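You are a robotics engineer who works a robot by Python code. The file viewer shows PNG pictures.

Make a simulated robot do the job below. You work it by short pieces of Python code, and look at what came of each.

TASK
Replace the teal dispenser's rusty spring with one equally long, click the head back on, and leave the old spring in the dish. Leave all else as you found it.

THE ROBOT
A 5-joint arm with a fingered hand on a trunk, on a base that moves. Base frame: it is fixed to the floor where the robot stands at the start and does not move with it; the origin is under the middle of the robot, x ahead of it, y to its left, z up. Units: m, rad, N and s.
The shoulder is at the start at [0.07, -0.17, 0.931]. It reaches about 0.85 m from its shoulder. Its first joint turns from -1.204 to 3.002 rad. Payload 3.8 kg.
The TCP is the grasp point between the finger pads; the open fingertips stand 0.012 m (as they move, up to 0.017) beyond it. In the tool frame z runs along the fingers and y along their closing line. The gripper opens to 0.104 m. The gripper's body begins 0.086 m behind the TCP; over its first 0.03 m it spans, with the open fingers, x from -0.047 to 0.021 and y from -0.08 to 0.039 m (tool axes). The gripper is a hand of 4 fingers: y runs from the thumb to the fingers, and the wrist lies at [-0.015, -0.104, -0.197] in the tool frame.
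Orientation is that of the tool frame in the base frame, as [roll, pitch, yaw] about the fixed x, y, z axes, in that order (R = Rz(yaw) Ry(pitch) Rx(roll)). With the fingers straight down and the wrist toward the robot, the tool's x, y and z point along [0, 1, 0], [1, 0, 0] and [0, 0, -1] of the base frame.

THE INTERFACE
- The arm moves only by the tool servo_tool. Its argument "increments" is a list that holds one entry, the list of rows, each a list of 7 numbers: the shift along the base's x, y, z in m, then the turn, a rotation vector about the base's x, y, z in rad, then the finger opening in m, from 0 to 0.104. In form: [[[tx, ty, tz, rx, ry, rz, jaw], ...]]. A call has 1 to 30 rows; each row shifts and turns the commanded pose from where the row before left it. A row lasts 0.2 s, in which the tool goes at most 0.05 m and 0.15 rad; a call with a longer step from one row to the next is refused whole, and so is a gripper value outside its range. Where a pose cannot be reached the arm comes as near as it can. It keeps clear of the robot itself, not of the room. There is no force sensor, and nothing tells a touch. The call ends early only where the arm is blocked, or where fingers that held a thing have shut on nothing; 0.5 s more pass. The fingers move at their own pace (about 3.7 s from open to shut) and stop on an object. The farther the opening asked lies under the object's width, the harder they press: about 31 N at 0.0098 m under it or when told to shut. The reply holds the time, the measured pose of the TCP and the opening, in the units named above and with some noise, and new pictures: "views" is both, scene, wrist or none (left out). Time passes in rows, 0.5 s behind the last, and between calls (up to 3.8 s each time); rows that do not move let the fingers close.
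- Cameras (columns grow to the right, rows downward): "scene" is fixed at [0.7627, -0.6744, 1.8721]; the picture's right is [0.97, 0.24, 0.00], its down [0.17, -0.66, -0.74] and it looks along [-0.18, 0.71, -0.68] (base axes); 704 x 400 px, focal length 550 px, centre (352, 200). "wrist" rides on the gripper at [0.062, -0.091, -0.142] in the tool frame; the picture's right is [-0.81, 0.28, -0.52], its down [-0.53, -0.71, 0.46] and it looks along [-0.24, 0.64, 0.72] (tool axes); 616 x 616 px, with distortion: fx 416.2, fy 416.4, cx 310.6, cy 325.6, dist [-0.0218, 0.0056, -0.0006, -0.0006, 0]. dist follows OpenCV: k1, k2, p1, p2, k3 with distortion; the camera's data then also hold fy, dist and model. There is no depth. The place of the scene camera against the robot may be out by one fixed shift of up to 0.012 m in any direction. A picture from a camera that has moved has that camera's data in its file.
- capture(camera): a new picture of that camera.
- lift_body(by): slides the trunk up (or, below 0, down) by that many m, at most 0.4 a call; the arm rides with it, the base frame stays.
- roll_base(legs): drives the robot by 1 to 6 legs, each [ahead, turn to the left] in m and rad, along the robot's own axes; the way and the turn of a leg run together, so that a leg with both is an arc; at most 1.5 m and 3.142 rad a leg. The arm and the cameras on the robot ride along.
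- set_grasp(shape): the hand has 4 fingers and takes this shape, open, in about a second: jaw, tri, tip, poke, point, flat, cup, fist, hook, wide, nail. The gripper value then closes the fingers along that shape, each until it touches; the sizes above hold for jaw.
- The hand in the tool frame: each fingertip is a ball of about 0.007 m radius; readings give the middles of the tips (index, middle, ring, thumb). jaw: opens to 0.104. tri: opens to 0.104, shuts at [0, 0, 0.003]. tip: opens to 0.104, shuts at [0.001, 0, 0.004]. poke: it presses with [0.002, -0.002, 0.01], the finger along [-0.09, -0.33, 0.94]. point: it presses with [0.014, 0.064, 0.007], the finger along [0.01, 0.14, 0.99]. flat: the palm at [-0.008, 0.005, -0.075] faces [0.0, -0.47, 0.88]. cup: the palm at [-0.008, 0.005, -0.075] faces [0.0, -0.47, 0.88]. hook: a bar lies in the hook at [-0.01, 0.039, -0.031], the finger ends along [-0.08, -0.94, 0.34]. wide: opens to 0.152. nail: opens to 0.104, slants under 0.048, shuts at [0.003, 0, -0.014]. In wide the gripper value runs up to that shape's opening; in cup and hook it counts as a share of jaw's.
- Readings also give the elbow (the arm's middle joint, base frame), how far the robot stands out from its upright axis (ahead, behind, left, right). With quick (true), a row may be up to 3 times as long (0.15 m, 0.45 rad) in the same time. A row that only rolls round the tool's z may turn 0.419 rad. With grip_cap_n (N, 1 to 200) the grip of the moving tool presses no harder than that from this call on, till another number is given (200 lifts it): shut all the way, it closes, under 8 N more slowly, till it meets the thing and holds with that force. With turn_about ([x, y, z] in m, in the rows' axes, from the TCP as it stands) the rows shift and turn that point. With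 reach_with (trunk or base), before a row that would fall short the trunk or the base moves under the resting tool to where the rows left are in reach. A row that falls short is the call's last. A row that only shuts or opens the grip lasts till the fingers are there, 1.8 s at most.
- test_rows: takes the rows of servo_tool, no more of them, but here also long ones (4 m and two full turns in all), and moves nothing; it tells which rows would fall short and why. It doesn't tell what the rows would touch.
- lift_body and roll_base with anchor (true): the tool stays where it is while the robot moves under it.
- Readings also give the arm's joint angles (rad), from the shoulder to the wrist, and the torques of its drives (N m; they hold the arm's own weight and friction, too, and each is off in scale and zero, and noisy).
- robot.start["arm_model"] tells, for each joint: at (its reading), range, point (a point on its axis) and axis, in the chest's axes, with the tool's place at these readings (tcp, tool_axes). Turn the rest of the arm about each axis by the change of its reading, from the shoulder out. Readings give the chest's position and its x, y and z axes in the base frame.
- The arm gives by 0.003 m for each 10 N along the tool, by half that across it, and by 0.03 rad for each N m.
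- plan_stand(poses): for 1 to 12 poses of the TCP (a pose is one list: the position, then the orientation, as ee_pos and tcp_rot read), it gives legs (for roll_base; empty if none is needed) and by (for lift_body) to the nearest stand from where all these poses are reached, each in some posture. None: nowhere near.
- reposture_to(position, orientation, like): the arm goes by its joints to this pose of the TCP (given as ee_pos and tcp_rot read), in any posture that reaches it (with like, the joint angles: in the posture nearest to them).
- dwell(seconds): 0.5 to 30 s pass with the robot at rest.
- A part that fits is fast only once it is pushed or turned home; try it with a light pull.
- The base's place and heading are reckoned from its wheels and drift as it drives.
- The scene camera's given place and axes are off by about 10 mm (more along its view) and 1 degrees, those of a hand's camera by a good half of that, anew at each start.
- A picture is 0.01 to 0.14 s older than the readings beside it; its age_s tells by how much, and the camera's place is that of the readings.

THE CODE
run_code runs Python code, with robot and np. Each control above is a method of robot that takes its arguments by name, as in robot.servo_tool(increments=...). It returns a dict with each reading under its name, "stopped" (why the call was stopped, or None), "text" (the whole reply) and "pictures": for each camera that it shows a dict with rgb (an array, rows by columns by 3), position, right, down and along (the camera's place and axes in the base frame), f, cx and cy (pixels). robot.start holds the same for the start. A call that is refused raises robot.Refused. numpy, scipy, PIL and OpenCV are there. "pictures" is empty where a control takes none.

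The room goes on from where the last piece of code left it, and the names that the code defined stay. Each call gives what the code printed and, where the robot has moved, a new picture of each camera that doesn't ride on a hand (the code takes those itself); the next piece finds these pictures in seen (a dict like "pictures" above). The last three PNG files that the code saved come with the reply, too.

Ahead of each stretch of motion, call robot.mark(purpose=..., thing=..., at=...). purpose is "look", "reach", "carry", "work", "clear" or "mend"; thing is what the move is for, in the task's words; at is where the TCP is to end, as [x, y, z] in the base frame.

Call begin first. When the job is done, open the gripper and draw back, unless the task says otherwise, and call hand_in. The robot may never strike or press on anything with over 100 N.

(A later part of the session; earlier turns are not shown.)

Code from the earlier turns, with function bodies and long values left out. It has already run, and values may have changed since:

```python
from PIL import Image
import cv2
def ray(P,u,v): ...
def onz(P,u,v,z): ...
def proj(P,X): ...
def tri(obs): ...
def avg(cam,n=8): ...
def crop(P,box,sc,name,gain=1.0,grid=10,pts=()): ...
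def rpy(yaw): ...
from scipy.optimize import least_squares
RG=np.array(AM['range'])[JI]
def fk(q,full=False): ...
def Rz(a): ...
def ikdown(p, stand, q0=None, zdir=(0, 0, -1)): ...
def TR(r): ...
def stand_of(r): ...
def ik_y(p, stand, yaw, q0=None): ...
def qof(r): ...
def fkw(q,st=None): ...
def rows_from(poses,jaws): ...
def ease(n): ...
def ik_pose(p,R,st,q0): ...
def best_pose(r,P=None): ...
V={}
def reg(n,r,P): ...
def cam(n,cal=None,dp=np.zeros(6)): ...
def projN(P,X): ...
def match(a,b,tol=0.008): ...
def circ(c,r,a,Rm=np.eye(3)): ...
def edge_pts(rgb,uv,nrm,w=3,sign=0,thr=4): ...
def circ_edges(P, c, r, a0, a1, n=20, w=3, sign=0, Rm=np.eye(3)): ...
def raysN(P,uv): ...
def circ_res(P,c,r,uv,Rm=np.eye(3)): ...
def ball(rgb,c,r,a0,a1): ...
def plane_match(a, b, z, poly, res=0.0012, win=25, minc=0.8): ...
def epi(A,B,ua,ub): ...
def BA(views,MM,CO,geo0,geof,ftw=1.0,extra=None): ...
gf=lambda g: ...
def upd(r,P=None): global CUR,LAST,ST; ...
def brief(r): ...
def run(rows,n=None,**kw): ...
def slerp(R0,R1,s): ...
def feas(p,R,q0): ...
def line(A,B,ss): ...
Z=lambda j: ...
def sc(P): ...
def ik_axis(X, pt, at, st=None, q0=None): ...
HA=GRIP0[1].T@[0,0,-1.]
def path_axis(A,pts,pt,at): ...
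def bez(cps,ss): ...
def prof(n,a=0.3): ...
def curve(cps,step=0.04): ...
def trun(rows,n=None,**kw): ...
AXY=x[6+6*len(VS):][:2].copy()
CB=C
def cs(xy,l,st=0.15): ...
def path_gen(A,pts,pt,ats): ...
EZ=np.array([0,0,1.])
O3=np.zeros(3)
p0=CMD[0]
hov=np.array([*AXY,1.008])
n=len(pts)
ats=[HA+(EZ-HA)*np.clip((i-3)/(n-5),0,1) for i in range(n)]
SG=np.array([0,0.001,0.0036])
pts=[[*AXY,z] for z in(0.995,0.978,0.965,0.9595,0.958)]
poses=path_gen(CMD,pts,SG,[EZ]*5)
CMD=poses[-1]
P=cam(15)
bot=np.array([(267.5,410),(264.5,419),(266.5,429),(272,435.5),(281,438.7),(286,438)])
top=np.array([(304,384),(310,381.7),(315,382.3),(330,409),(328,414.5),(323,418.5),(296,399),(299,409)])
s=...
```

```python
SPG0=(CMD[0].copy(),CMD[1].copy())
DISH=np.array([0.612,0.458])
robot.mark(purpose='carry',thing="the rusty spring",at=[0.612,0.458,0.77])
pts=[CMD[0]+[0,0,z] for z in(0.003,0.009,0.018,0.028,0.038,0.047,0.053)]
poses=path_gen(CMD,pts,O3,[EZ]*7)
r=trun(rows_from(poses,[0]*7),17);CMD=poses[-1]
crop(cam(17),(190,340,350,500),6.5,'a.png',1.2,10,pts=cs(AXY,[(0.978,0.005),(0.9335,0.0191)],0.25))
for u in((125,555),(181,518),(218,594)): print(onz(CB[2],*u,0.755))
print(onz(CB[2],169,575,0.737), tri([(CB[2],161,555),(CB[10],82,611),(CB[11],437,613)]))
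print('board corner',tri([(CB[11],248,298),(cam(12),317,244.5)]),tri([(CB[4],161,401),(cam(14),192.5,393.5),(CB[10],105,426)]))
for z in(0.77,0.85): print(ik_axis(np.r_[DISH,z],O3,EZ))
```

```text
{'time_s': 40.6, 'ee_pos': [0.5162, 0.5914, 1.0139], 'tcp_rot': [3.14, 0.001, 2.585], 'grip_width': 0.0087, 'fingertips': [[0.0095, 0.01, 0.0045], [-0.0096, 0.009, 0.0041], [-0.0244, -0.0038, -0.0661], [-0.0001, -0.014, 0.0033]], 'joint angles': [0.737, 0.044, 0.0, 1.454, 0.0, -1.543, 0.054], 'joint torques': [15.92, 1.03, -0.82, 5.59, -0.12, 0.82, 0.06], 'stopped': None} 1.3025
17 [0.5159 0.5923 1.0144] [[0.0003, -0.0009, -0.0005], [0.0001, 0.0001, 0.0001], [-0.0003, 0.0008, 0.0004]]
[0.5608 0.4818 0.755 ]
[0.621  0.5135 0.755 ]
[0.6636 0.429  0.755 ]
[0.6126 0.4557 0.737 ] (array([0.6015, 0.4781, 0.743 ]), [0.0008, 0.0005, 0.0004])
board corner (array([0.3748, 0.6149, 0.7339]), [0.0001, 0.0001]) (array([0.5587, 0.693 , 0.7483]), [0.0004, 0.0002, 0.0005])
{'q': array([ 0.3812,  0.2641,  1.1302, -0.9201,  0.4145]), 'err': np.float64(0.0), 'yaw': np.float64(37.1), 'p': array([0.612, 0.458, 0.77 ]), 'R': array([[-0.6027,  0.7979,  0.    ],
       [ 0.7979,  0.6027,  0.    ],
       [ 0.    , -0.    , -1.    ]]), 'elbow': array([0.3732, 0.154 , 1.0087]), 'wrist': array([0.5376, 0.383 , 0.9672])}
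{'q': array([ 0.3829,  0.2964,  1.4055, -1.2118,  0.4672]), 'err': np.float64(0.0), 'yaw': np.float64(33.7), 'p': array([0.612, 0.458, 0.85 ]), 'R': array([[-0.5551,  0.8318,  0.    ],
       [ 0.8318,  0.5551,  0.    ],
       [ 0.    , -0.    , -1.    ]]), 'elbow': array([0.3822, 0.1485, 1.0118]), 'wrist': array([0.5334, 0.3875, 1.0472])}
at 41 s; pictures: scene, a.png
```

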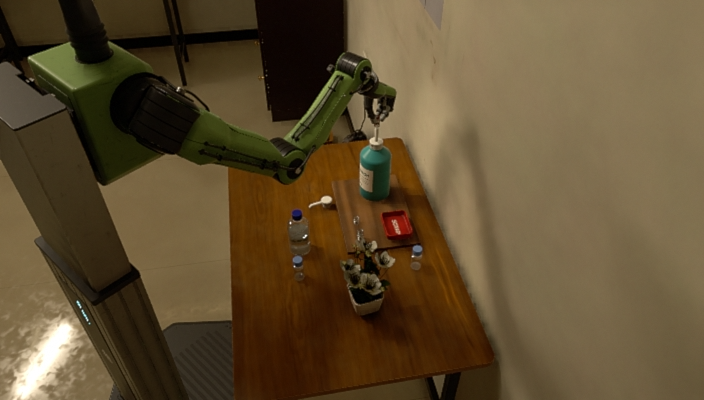

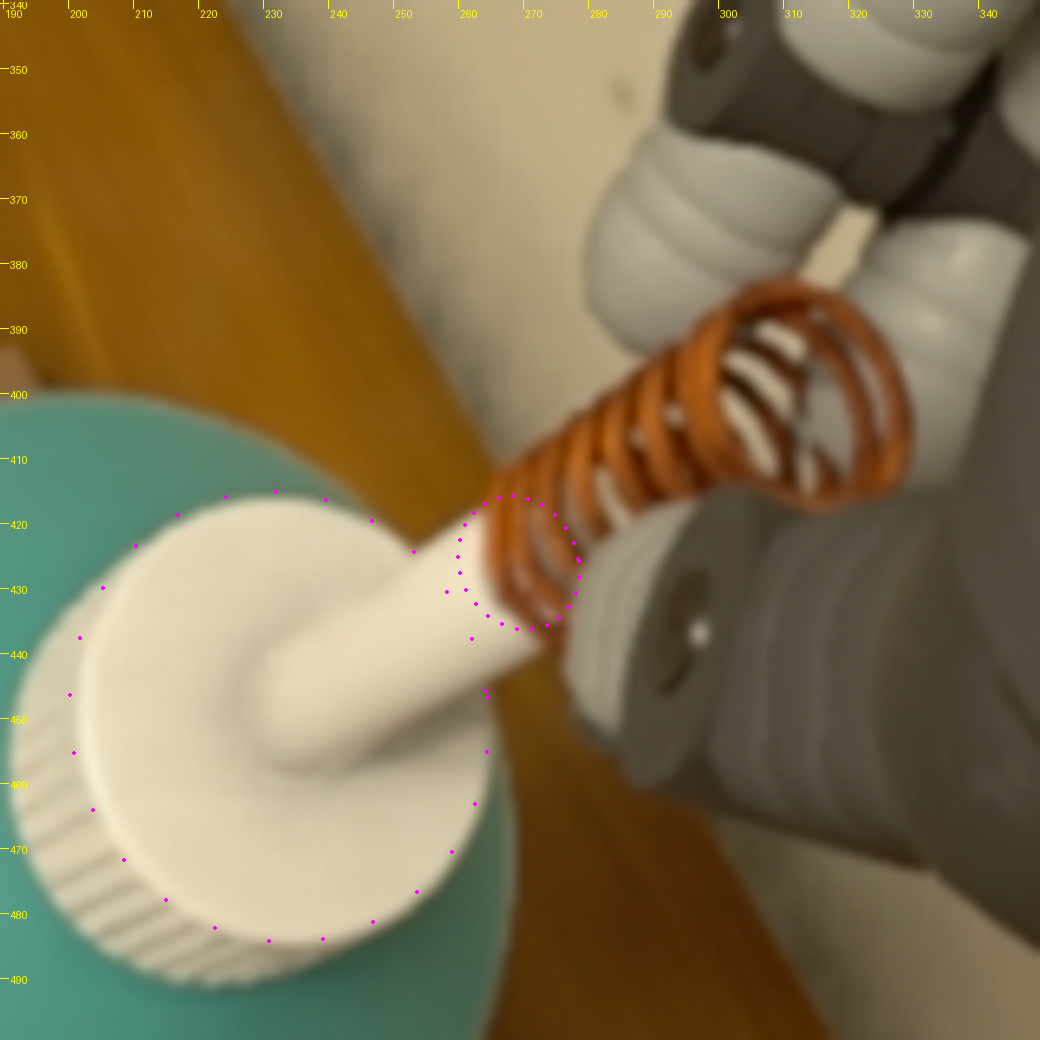

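```python
DISH=np.array([0.612,0.456]);p0=CMD[0]
pts=curve([p0,p0+[0,0,0.03],[*DISH,1.06],[*DISH,0.93],[*DISH,0.815]],0.04);print(pts)
poses=path_gen(CMD,pts,O3,[EZ]*len(pts))
r=trun(rows_from(poses,[0]*len(pts)),18);CMD=poses[-1]
Image.fromarray(V[18]['rgb']).save('a.png')
crop(cam(18),(130,330,370,570),4.5,'b.png',1.2,10)
```

```text
[[0.517  0.5919 1.0197]
 [0.5249 0.5806 1.0281]
 [0.5403 0.5585 1.0321]
 [0.5618 0.5278 1.0257]
 [0.5814 0.4998 1.0064]
 [0.5959 0.479  0.9766]
 [0.605  0.4661 0.9407]
 [0.6097 0.4593 0.9023]
 [0.6116 0.4566 0.8642]
 [0.612  0.4561 0.8369]
 [0.612  0.456  0.8205]
 [0.612  0.456  0.815 ]]
{'time_s': 43.3, 'ee_pos': [0.61, 0.4558, 0.8171], 'tcp_rot': [-3.138, 0.0, 2.182], 'grip_width': 0.0093, 'fingertips': [[0.0073, 0.0102, 0.0039], [-0.0096, 0.009, 0.0041], [-0.0244, -0.0038, -0.0661], [-0.0001, -0.014, 0.0033]], 'joint angles': [0.368, 0.284, 0.0, 1.314, 0.0, -1.103, 0.452], 'joint torques': [11.36, 3.85, -1.17, 6.84, -0.02, 0.86, 0.14], 'stopped': None} 1.3025
18 [0.6107 0.456  0.8175] [[-0.0007, -0.0002, -0.0004], [-0.0001, 0.0004, -0.0007], [0.0008, -0.0001, 0.0011]]
at 43 s; pictures: scene, a.png, b.png
```

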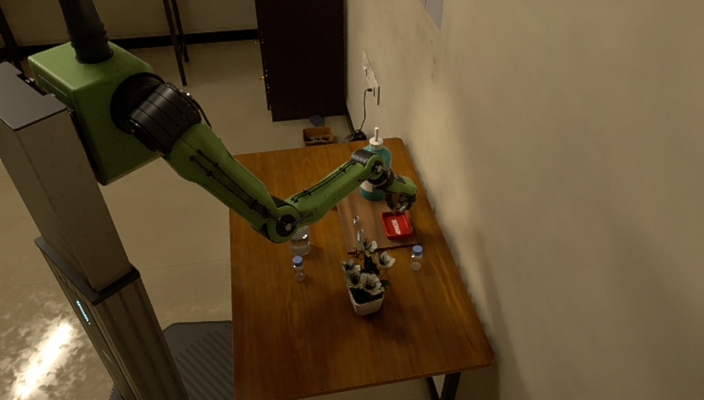

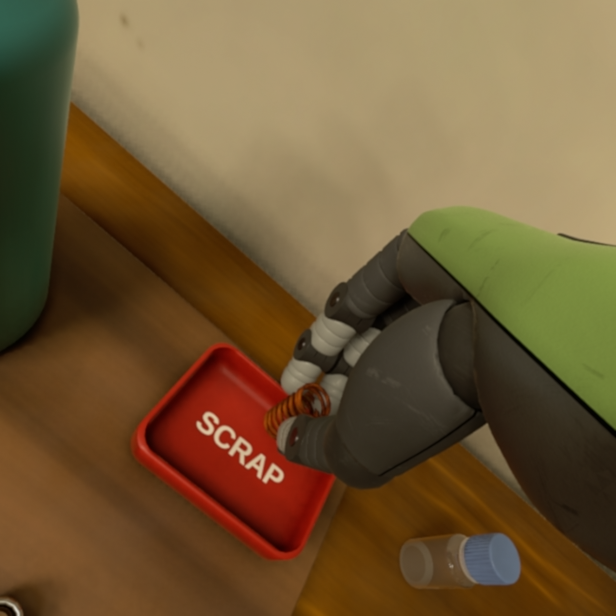

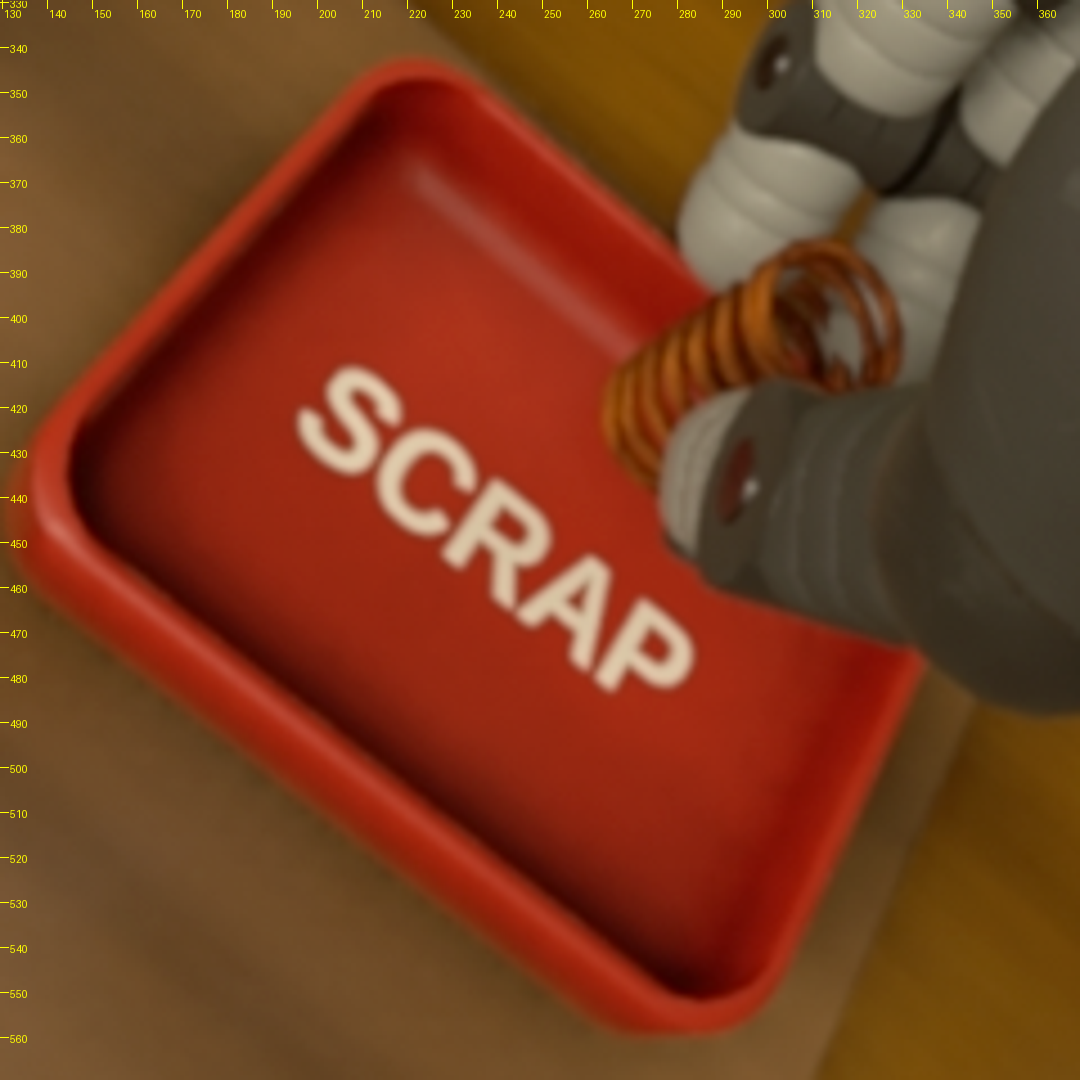

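```python
def rect(P,c,z,h=0.05,res=0.00025):
    gx,gy=np.meshgrid(np.arange(-h,h,res)+c[0],-np.arange(-h,h,res)+c[1]);uv=projN(P,np.c_[gx.ravel(),gy.ravel(),np.full(gx.size,z)]).reshape(*gx.shape,2).astype(np.float32)
    return cv2.remap(P['rgb'],uv[...,0],uv[...,1],cv2.INTER_CUBIC),(uv.min(2)>2)&(uv.max(2)<613)
for A in(CB[2],CB[11],CB[10]):
    out=[]
    for z in np.arange(0.730,0.752,0.001):
        a_,ma=rect(A,DISH,z,0.03);b_,mb=rect(cam(18),DISH,z,0.03);m=ma&mb&(b_[...,0]>120)
        m&=cv2.dilate((b_[...,1]>170).astype(np.uint8),np.ones((25,25),np.uint8))>0
        out.append(np.corrcoef(a_[...,1][m],b_[...,1][m])[0,1])
    print(0.730+0.001*np.argmax(out),max(out))
Image.fromarray(np.hstack([rect(A,DISH,0.739)[0] for A in(CB[2],CB[11],cam(18))])).save('a.png')
print(onz(cam(18),239,447,0.739))
```

```text
0.744 0.6745690845432566
0.742 0.7928333449846683
0.743 0.597533574979915
[0.6137 0.4566 0.739 ]
at 43 s; pictures: a.png
```

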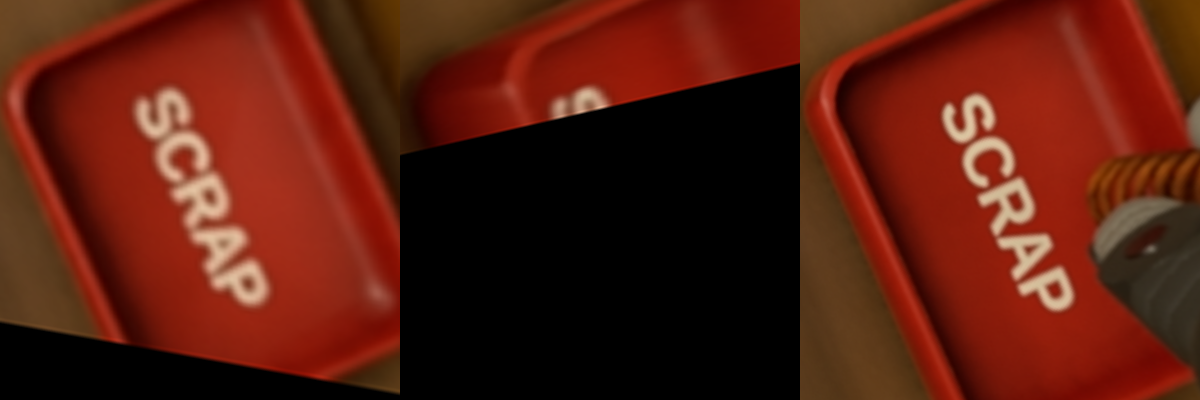

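```python
CMD=CUR
pts=[[*DISH,z] for z in(0.805,0.789,0.778,0.773,0.7705)]
poses=path_gen(CMD,pts,O3,[EZ]*len(pts))
r=trun(rows_from(poses,[0]*len(pts)),19);CMD=poses[-1]
crop(cam(19),(160,280,400,520),4.5,'b.png',1.2,10)
out=[]
for z in np.arange(0.730,0.752,0.0005):
    a_,ma=rect(cam(19),DISH,z,0.03);b_,mb=rect(cam(18),DISH,z,0.03);m=np.zeros_like(ma);m[:75,30:140]=1
    out.append(np.corrcoef(a_[...,1][m],b_[...,1][m])[0,1])
print(0.730+0.0005*np.argmax(out),max(out))
```

```text
{'time_s': 44.5, 'ee_pos': [0.6115, 0.4536, 0.7696], 'tcp_rot': [3.141, -0.002, 2.216], 'grip_width': 0.0093, 'fingertips': [[0.0073, 0.0102, 0.0039], [-0.0096, 0.009, 0.0041], [-0.0244, -0.0038, -0.0661], [-0.0001, -0.014, 0.0033]], 'joint angles': [0.37, 0.269, 0.0, 1.141, 0.0, -0.918, 0.421], 'joint torques': [11.21, 3.91, -1.24, 5.76, -0.08, 0.81, 0.09], 'stopped': None} 1.3025
19 [0.6121 0.4543 0.7697] [[-0.0006, -0.0007, -0.0001], [0.0006, -0.0002, -0.0006], [-0.0, 0.0009, 0.0007]]
0.7394999999999999 0.963642256260155
at 45 s; pictures: scene, b.png
```

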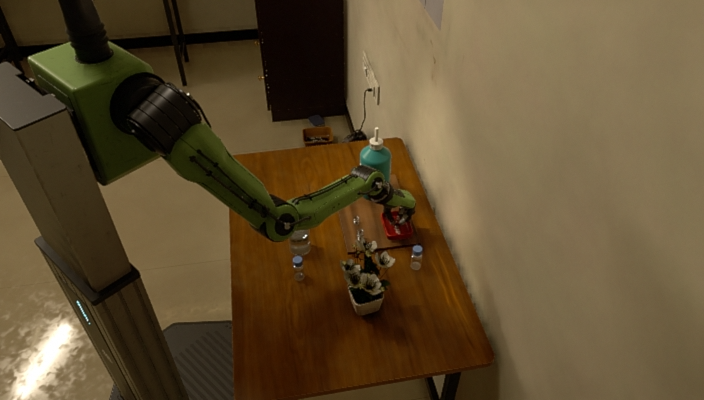

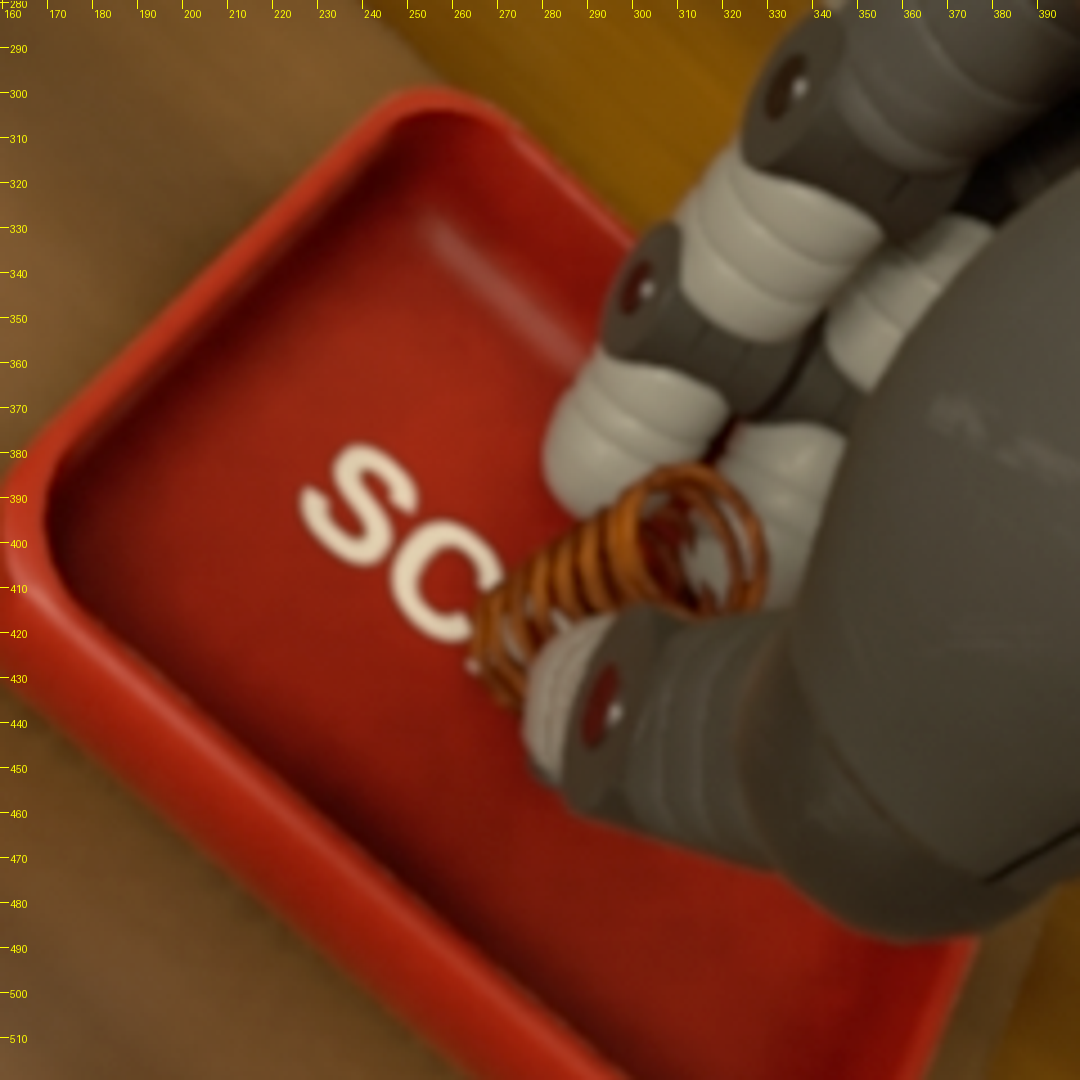

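```python
robot.mark(purpose='clear',thing="the rusty spring",at=[0.612,0.455,0.80])
CMD=(np.array([0.6128,0.455,0.769]),CMD[1]);p0=CMD[0]
poses=path_gen(CMD,[p0+[0,0,0.008],p0+[0,0,0.024]],O3,[EZ]*2)
r=run([Z(0.03)]+rows_from(poses,[0.03]*2));CMD=poses[-1];p0=CMD[0]
hov=np.array([0.520,0.385,0.835])
robot.mark(purpose='reach',thing="the new spring",at=[0.52,0.385,0.77])
pts=curve([p0,p0+[0,0,0.04],hov+[0.04,0.03,0.01],hov],0.04)
poses=path_gen(CMD,pts,O3,[EZ]*len(pts))
r=trun(rows_from(poses,[0.036]*len(pts)),20);CMD=poses[-1]
Image.fromarray(V[20]['rgb']).save('a.png')
crop(cam(20),(60,340,340,600),4,'b.png',1.3,10)
```

```text
{'time_s': 46.4, 'ee_pos': [0.6115, 0.4533, 0.792], 'tcp_rot': [3.138, 0.0, 2.195], 'grip_width': 0.0295, 'fingertips': [[0.0088, 0.0217, 0.0038], [-0.0086, 0.0222, 0.003], [-0.0255, -0.0068, -0.0558], [0.0006, -0.0232, 0.0033]], 'joint angles': [0.358, 0.279, 0.0, 1.239, 0.0, -1.009, 0.442], 'joint torques': [11.13, 4.64, -0.72, 6.69, -0.07, 0.78, 0.08], 'stopped': None} 1.3025
{'time_s': 48.0, 'ee_pos': [0.5193, 0.384, 0.8365], 'tcp_rot': [3.138, -0.008, 2.241], 'grip_width': 0.0345, 'fingertips': [[0.0086, 0.0252, 0.0047], [-0.009, 0.0248, 0.0046], [-0.0255, -0.0068, -0.0558], [0.0001, -0.0261, 0.0027]], 'joint angles': [0.03, 0.286, 0.0, 1.845, 0.0, -1.285, 0.496], 'joint torques': [7.58, 3.39, -0.95, 6.27, -0.1, 0.7, 0.05], 'stopped': None} 1.3025
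20 [0.5192 0.3846 0.8358] [[0.0001, -0.0006, 0.0007], [-0.0003, 0.0002, -0.0005], [0.0002, 0.0004, -0.0001]]
at 48 s; pictures: scene, a.png, b.png
```

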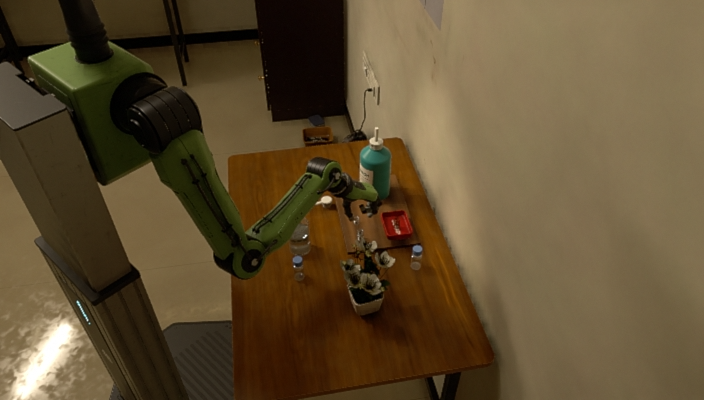

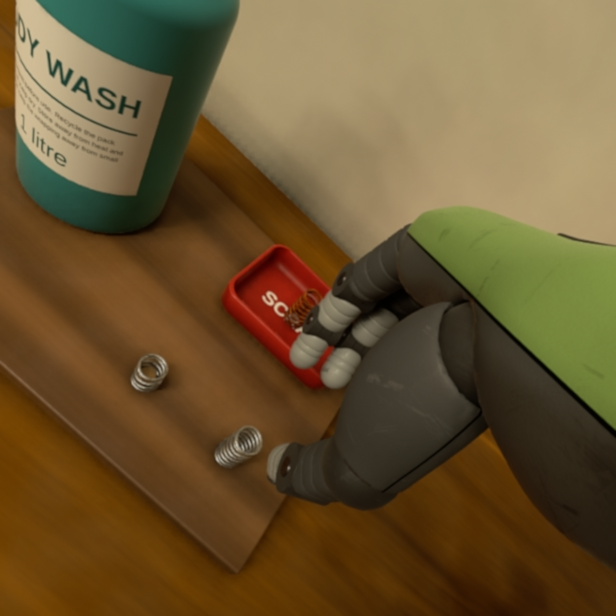

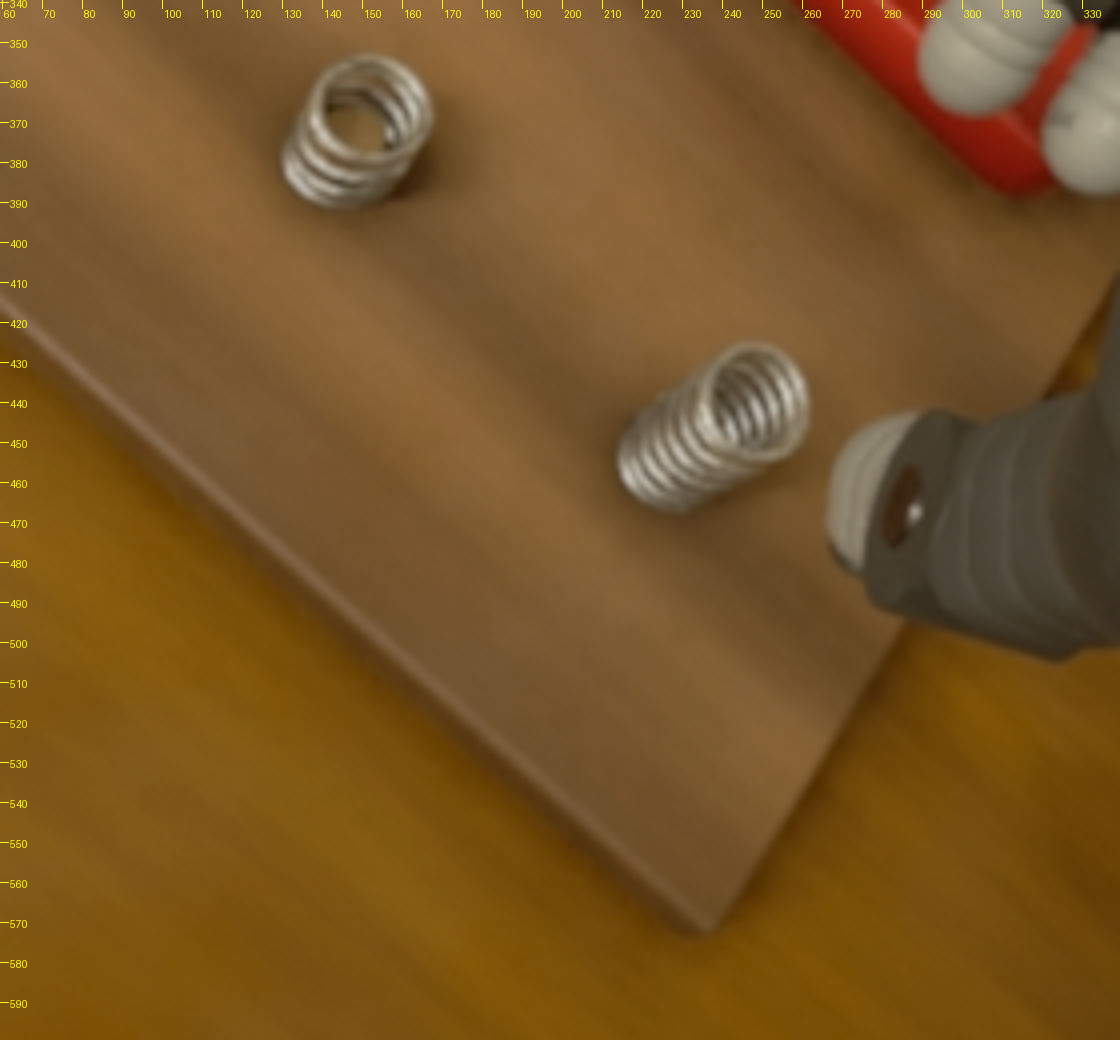

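```python
P=cam(20);ZB=0.737
def fit_spring(P,bot,top,g0,zb):
    s=least_squares(lambda g:np.r_[circ_res(P,np.r_[g[:2],zb+0.0008],g[3],np.array(bot)),circ_res(P,np.r_[g[:2],g[2]],g[3],np.array(top))],g0)
    print(s.x,'rms',np.sqrt(np.mean(s.fun**2)).round(2),'length',round(s.x[2]+0.0008-zb,4));return s.x
g1=fit_spring(P,[(129.7,378),(131,385),(136,390),(143,391.5),(150,390)],[(141,357),(146,354),(152,352.7),(160,355),(165.5,361),(167.5,368),(165.5,375)],[0.49,0.45,0.757,0.008],ZB)
g2=fit_spring(P,[(215.5,448),(213.7,455),(215.5,461),(220,465.5),(227,467.3)],[(240,427.5),(247,425),(254,426.7),(259.5,432),(261.7,440),(260,448),(256,452.5)],[0.515,0.39,0.768,0.008],ZB)
crop(P,(195,410,280,480),12,'a.png',1.2,10,pts=cs(g2,[(ZB+0.0008,g2[3]),(g2[2],g2[3])],0.25))
crop(P,(110,340,190,405),12,'b.png',1.2,10,pts=cs(g1,[(ZB+0.0008,g1[3]),(g1[2],g1[3])],0.25))
S=avg('scene',6);crop(S,(325,190,425,270),10,'c.png',1.4)
```

```text
[0.4964 0.4464 0.7562 0.0082] rms 0.53 length 0.02
[0.5107 0.3856 0.7923 0.0073] rms 2.75 length 0.0561
at 48 s; pictures: a.png, b.png, c.png
```

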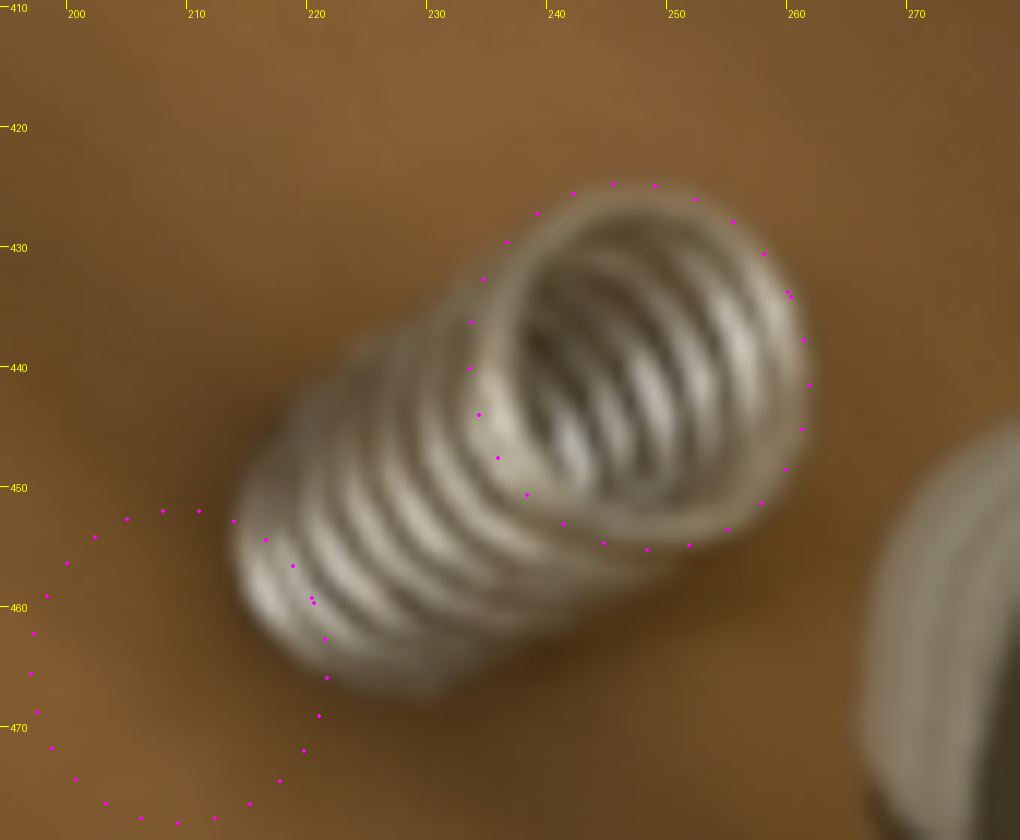

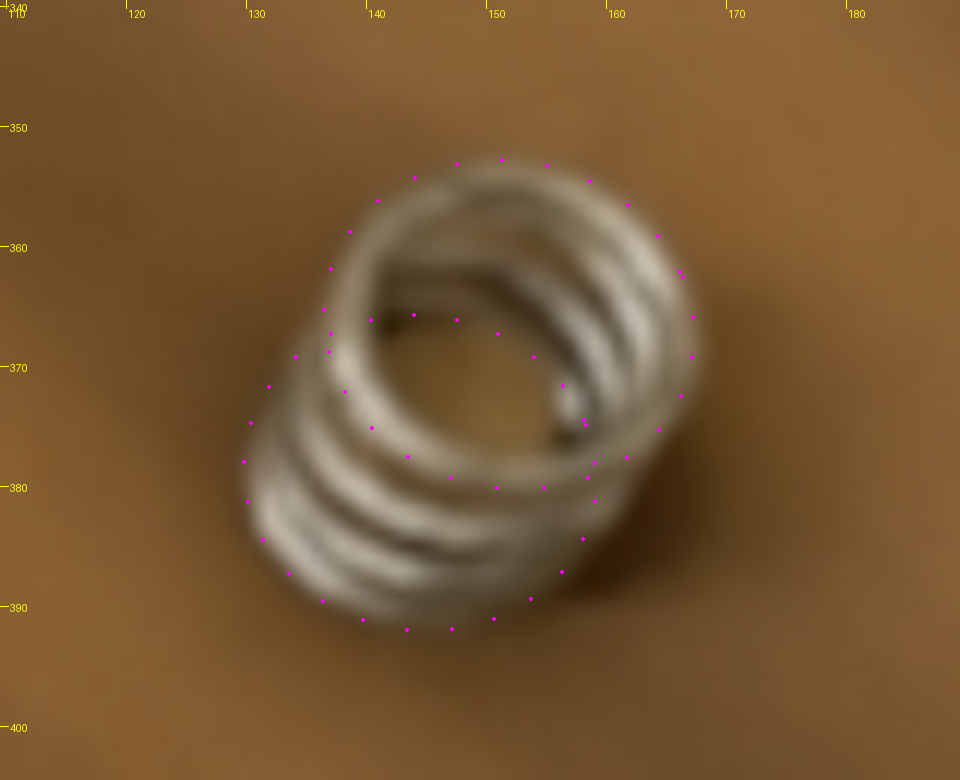

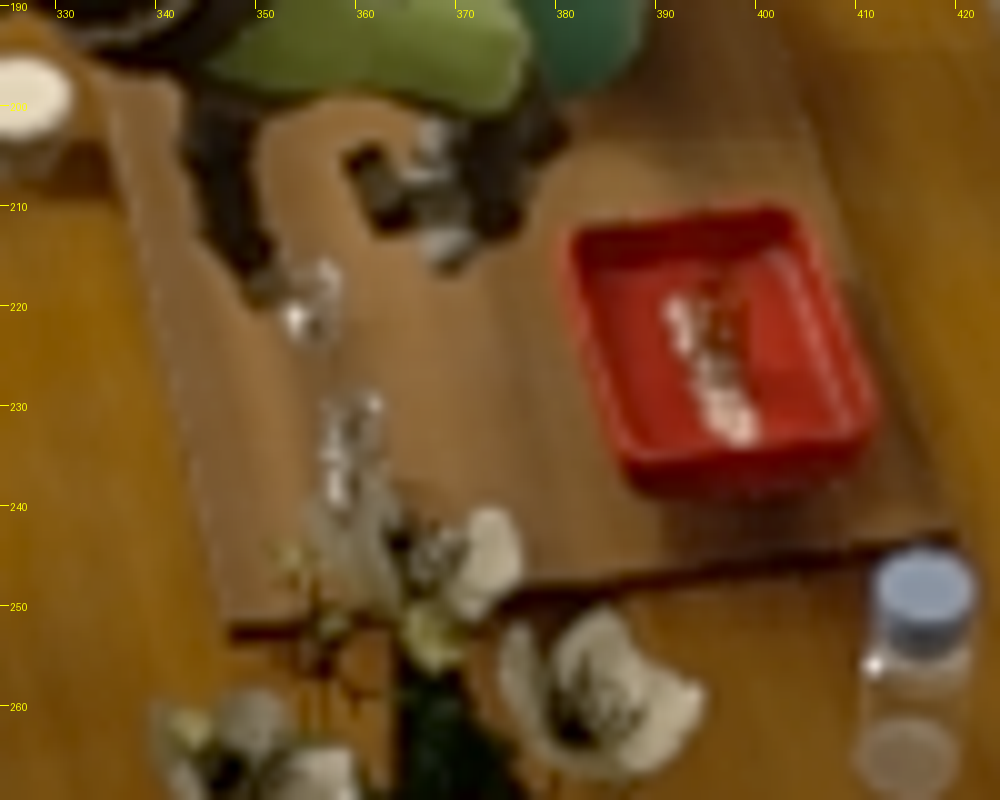

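```python
c=onz(P,227,454,ZB)
g2=fit_spring(P,[(215.5,448),(213.7,455),(215.5,461),(220,465.5),(227,467.3)],[(240,427.5),(247,425),(254,426.7),(259.5,432),(261.7,440),(260,448),(256,452.5)],[c[0],c[1],0.768,0.008],ZB)
if abs(g2[2]+0.0008-ZB-0.0315)<0.003:
    SG=np.array([-0.0005,-0.0005,0.0036]);zg=g2[2]+0.0008-0.007
    robot.mark(purpose='reach',thing="the new spring",at=[float(g2[0]),float(g2[1]),float(zg+0.0036)])
    CMD=((CMD[0]+CUR[0])/2,CMD[1])
    pts=[[g2[0],g2[1],zg+z] for z in(0.058,0.036,0.015,0.004,0)]
    poses=path_gen(CMD,pts,SG,[EZ]*5)
    r=trun(rows_from(poses,[0.036]*5),21);CMD=poses[-1];print(CMD[0],CUR[0]+CUR[1]@SG)
    crop(cam(21),(220,320,380,480),6.5,'a.png',1.2,10,pts=cs(g2,[(ZB+0.0008,g2[3]),(g2[2],g2[3])],0.25))
```

```text
[0.5227 0.3868 0.7703 0.0078] rms 0.2 length 0.0341
{'time_s': 49.4, 'ee_pos': [0.5224, 0.3861, 0.7675], 'tcp_rot': [3.136, -0.002, 2.301], 'grip_width': 0.0345, 'fingertips': [[0.0086, 0.0252, 0.0047], [-0.009, 0.0248, 0.0046], [-0.0255, -0.0068, -0.0558], [0.0001, -0.0261, 0.0027]], 'joint angles': [0.019, 0.255, 0.0, 1.618, 0.0, -1.031, 0.431], 'joint torques': [7.33, 3.77, -0.81, 5.94, -0.06, 0.72, 0.11], 'stopped': None} 1.3025
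21 [0.522  0.3864 0.7673] [[0.0004, -0.0003, 0.0002], [0.0007, 0.0003, -0.0], [-0.0012, 0.0001, -0.0002]]
[0.5227 0.3875 0.7677] [0.5219 0.3858 0.7637]
at 49 s; pictures: scene, a.png
```

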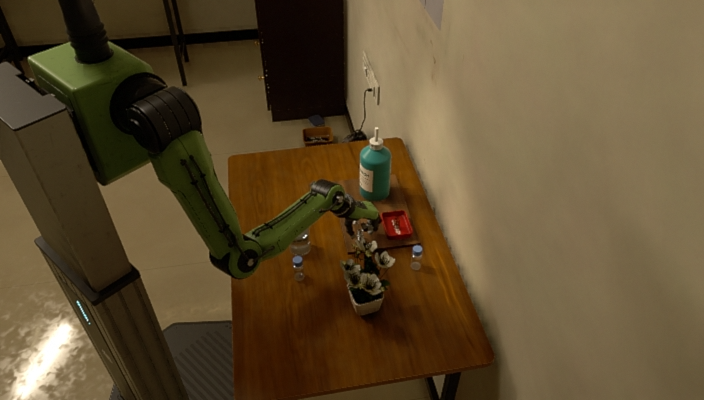

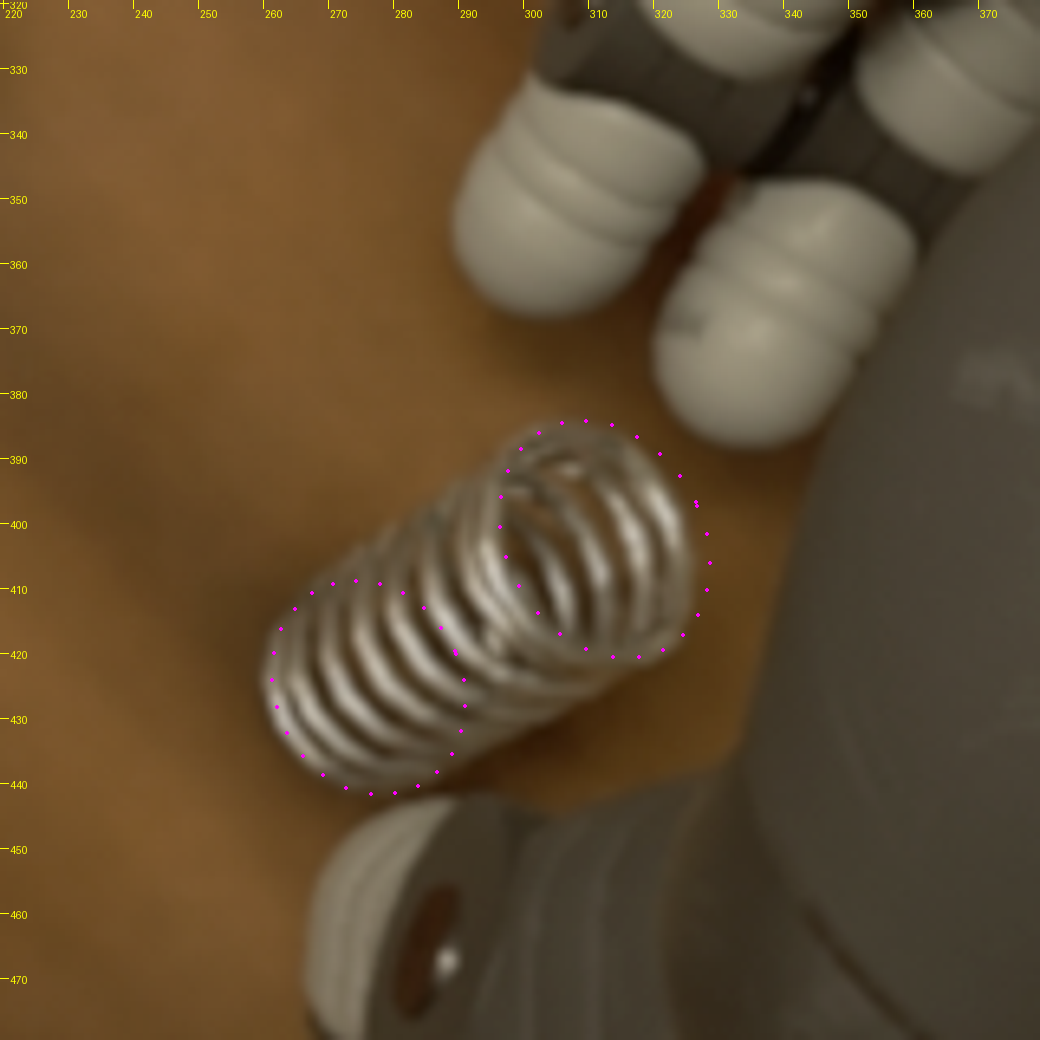

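```python
P=cam(21)
bot=[(263,413),(259.8,423),(261.5,432),(267,438.5),(276,441.8),(282,441)];top=[(300,386.5),(307,384),(314,386),(321,393),(325.5,403),(326,411),(323,418),(317,421.5)]
for zb in(0.735,0.737,0.739):
    g=fit_spring(P,bot,top,g2,zb);print(CUR[1].T@(np.r_[g[:3]]-CUR[0]))
r=run([Z(0.0),Z(0.0)],22,grip_cap_n=8)
crop(cam(22),(220,320,380,480),6.5,'a.png',1.3,10)
```

```text
[0.5233 0.3873 0.7675 0.0081] rms 0.31 length 0.0333
[-0.0003  0.0016 -0.0002]
[0.5221 0.3871 0.7691 0.008 ] rms 0.31 length 0.0329
[ 0.0004  0.0005 -0.0018]
[0.5209 0.3869 0.7707 0.008 ] rms 0.31 length 0.0325
[ 0.0011 -0.0005 -0.0035]
{'time_s': 51.5, 'ee_pos': [0.5227, 0.3863, 0.7679], 'tcp_rot': [3.137, -0.002, 2.299], 'grip_width': 0.0039, 'fingertips': [[0.0088, 0.009, 0.005], [-0.0093, 0.0093, 0.0044], [-0.0247, -0.0067, -0.0607], [-0.002, -0.0138, 0.003]], 'joint angles': [0.021, 0.255, 0.0, 1.618, 0.0, -1.035, 0.433], 'joint torques': [6.88, 3.29, -1.1, 6.21, -0.06, 0.74, 0.13], 'stopped': None} 1.3025
22 [0.523  0.3867 0.7679] [[-0.0003, -0.0004, 0.0], [-0.0001, 0.0003, -0.0001], [0.0004, 0.0001, 0.0001]]
at 52 s; pictures: scene, a.png
```

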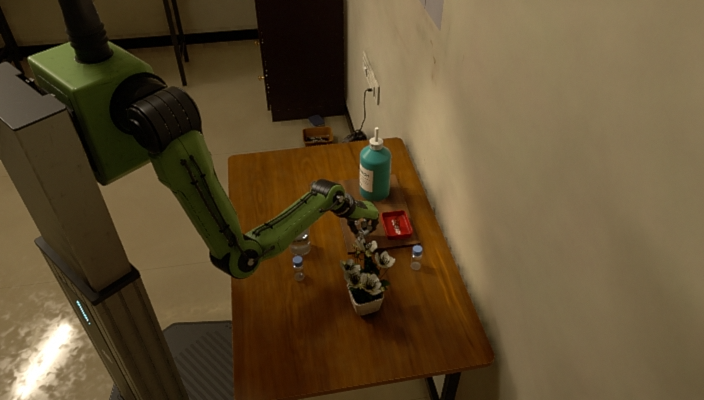

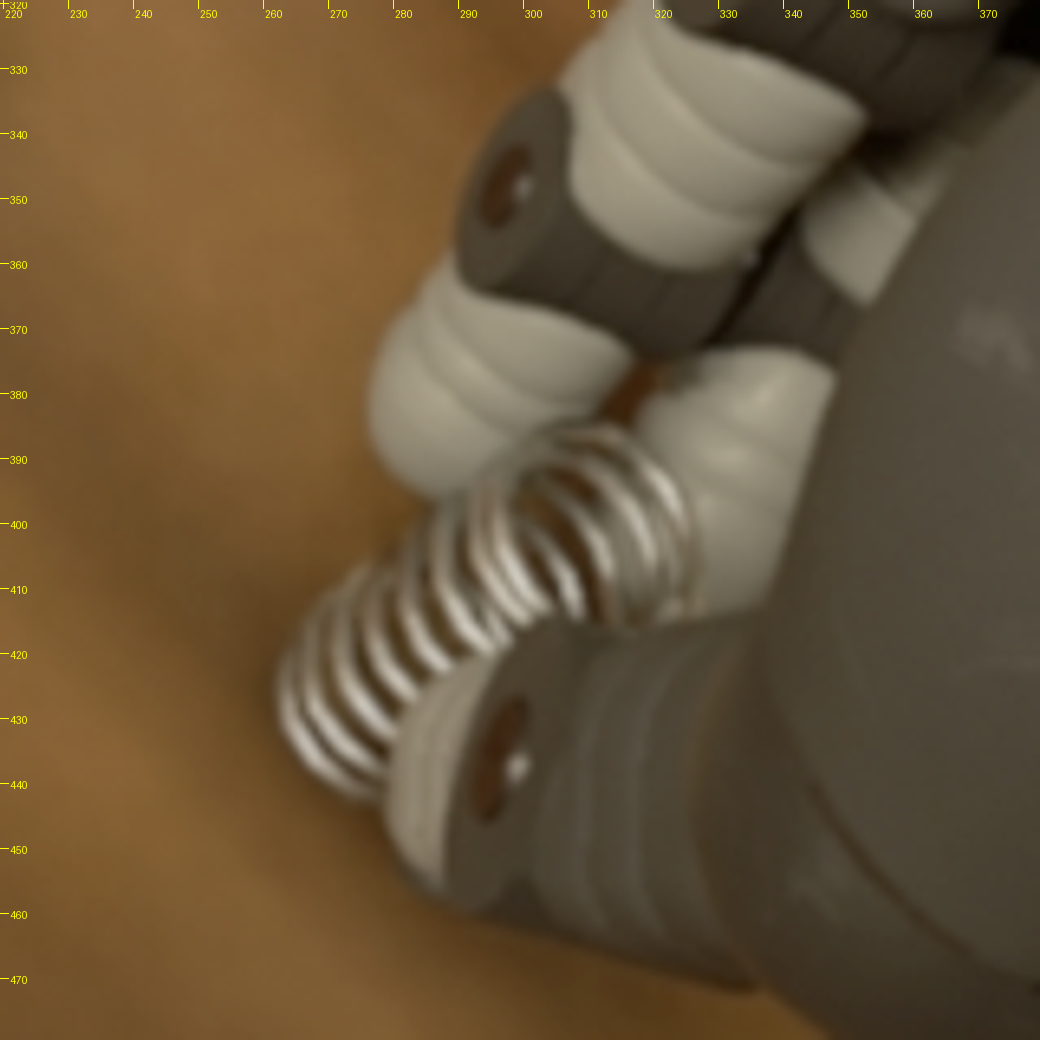

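```python
p0=CMD[0];hov=np.array([0.5165,0.5937,1.024])
robot.mark(purpose='carry',thing="the new spring",at=[0.5165,0.594,0.965])
pts=curve([p0,p0+[0,0,0.14],p0+[0,0.01,0.30],[0.518,0.52,1.08],hov+[0,0,0.05],hov],0.038);print(pts)
poses=path_gen(CMD,pts,O3,[EZ]*len(pts))
r=trun(rows_from(poses,[0]*len(pts)),23);CMD=poses[-1]
crop(cam(23),(180,340,340,500),6.5,'a.png',1.2,10,pts=cs(AXY,[(0.978,0.005),(0.9335,0.0191)],0.25))
```

```text
[[0.5227 0.3875 0.7714]
 [0.5227 0.3876 0.7822]
 [0.5227 0.3878 0.8004]
 [0.5227 0.3887 0.8257]
 [0.5226 0.3911 0.8583]
 [0.5225 0.396  0.8949]
 [0.5222 0.4041 0.931 ]
 [0.5218 0.4164 0.9658]
 [0.5213 0.4341 0.9982]
 [0.5205 0.458  1.0263]
 [0.5195 0.4881 1.0476]
 [0.5184 0.523  1.0595]
 [0.5175 0.5554 1.0602]
 [0.5169 0.5791 1.0516]
 [0.5166 0.5908 1.0381]
 [0.5165 0.5935 1.0276]
 [0.5165 0.5937 1.024 ]]
{'time_s': 55.3, 'ee_pos': [0.517, 0.594, 1.024], 'tcp_rot': [3.134, -0.001, 2.582], 'grip_width': 0.0044, 'fingertips': [[0.0097, 0.0095, 0.005], [-0.0092, 0.0079, 0.0034], [-0.0257, -0.0031, -0.0661], [-0.0014, -0.0145, 0.0032]], 'joint angles': [0.754, 0.044, 0.0, 1.454, 0.0, -1.557, 0.056], 'joint torques': [15.21, -0.07, -1.09, 6.43, -0.07, 0.87, 0.18], 'stopped': None} 1.3025
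23 [0.5167 0.5944 1.0237] [[0.0003, -0.0004, 0.0003], [0.0001, -0.0002, -0.0003], [-0.0004, 0.0005, -0.0]]
at 55 s; pictures: scene, a.png
```

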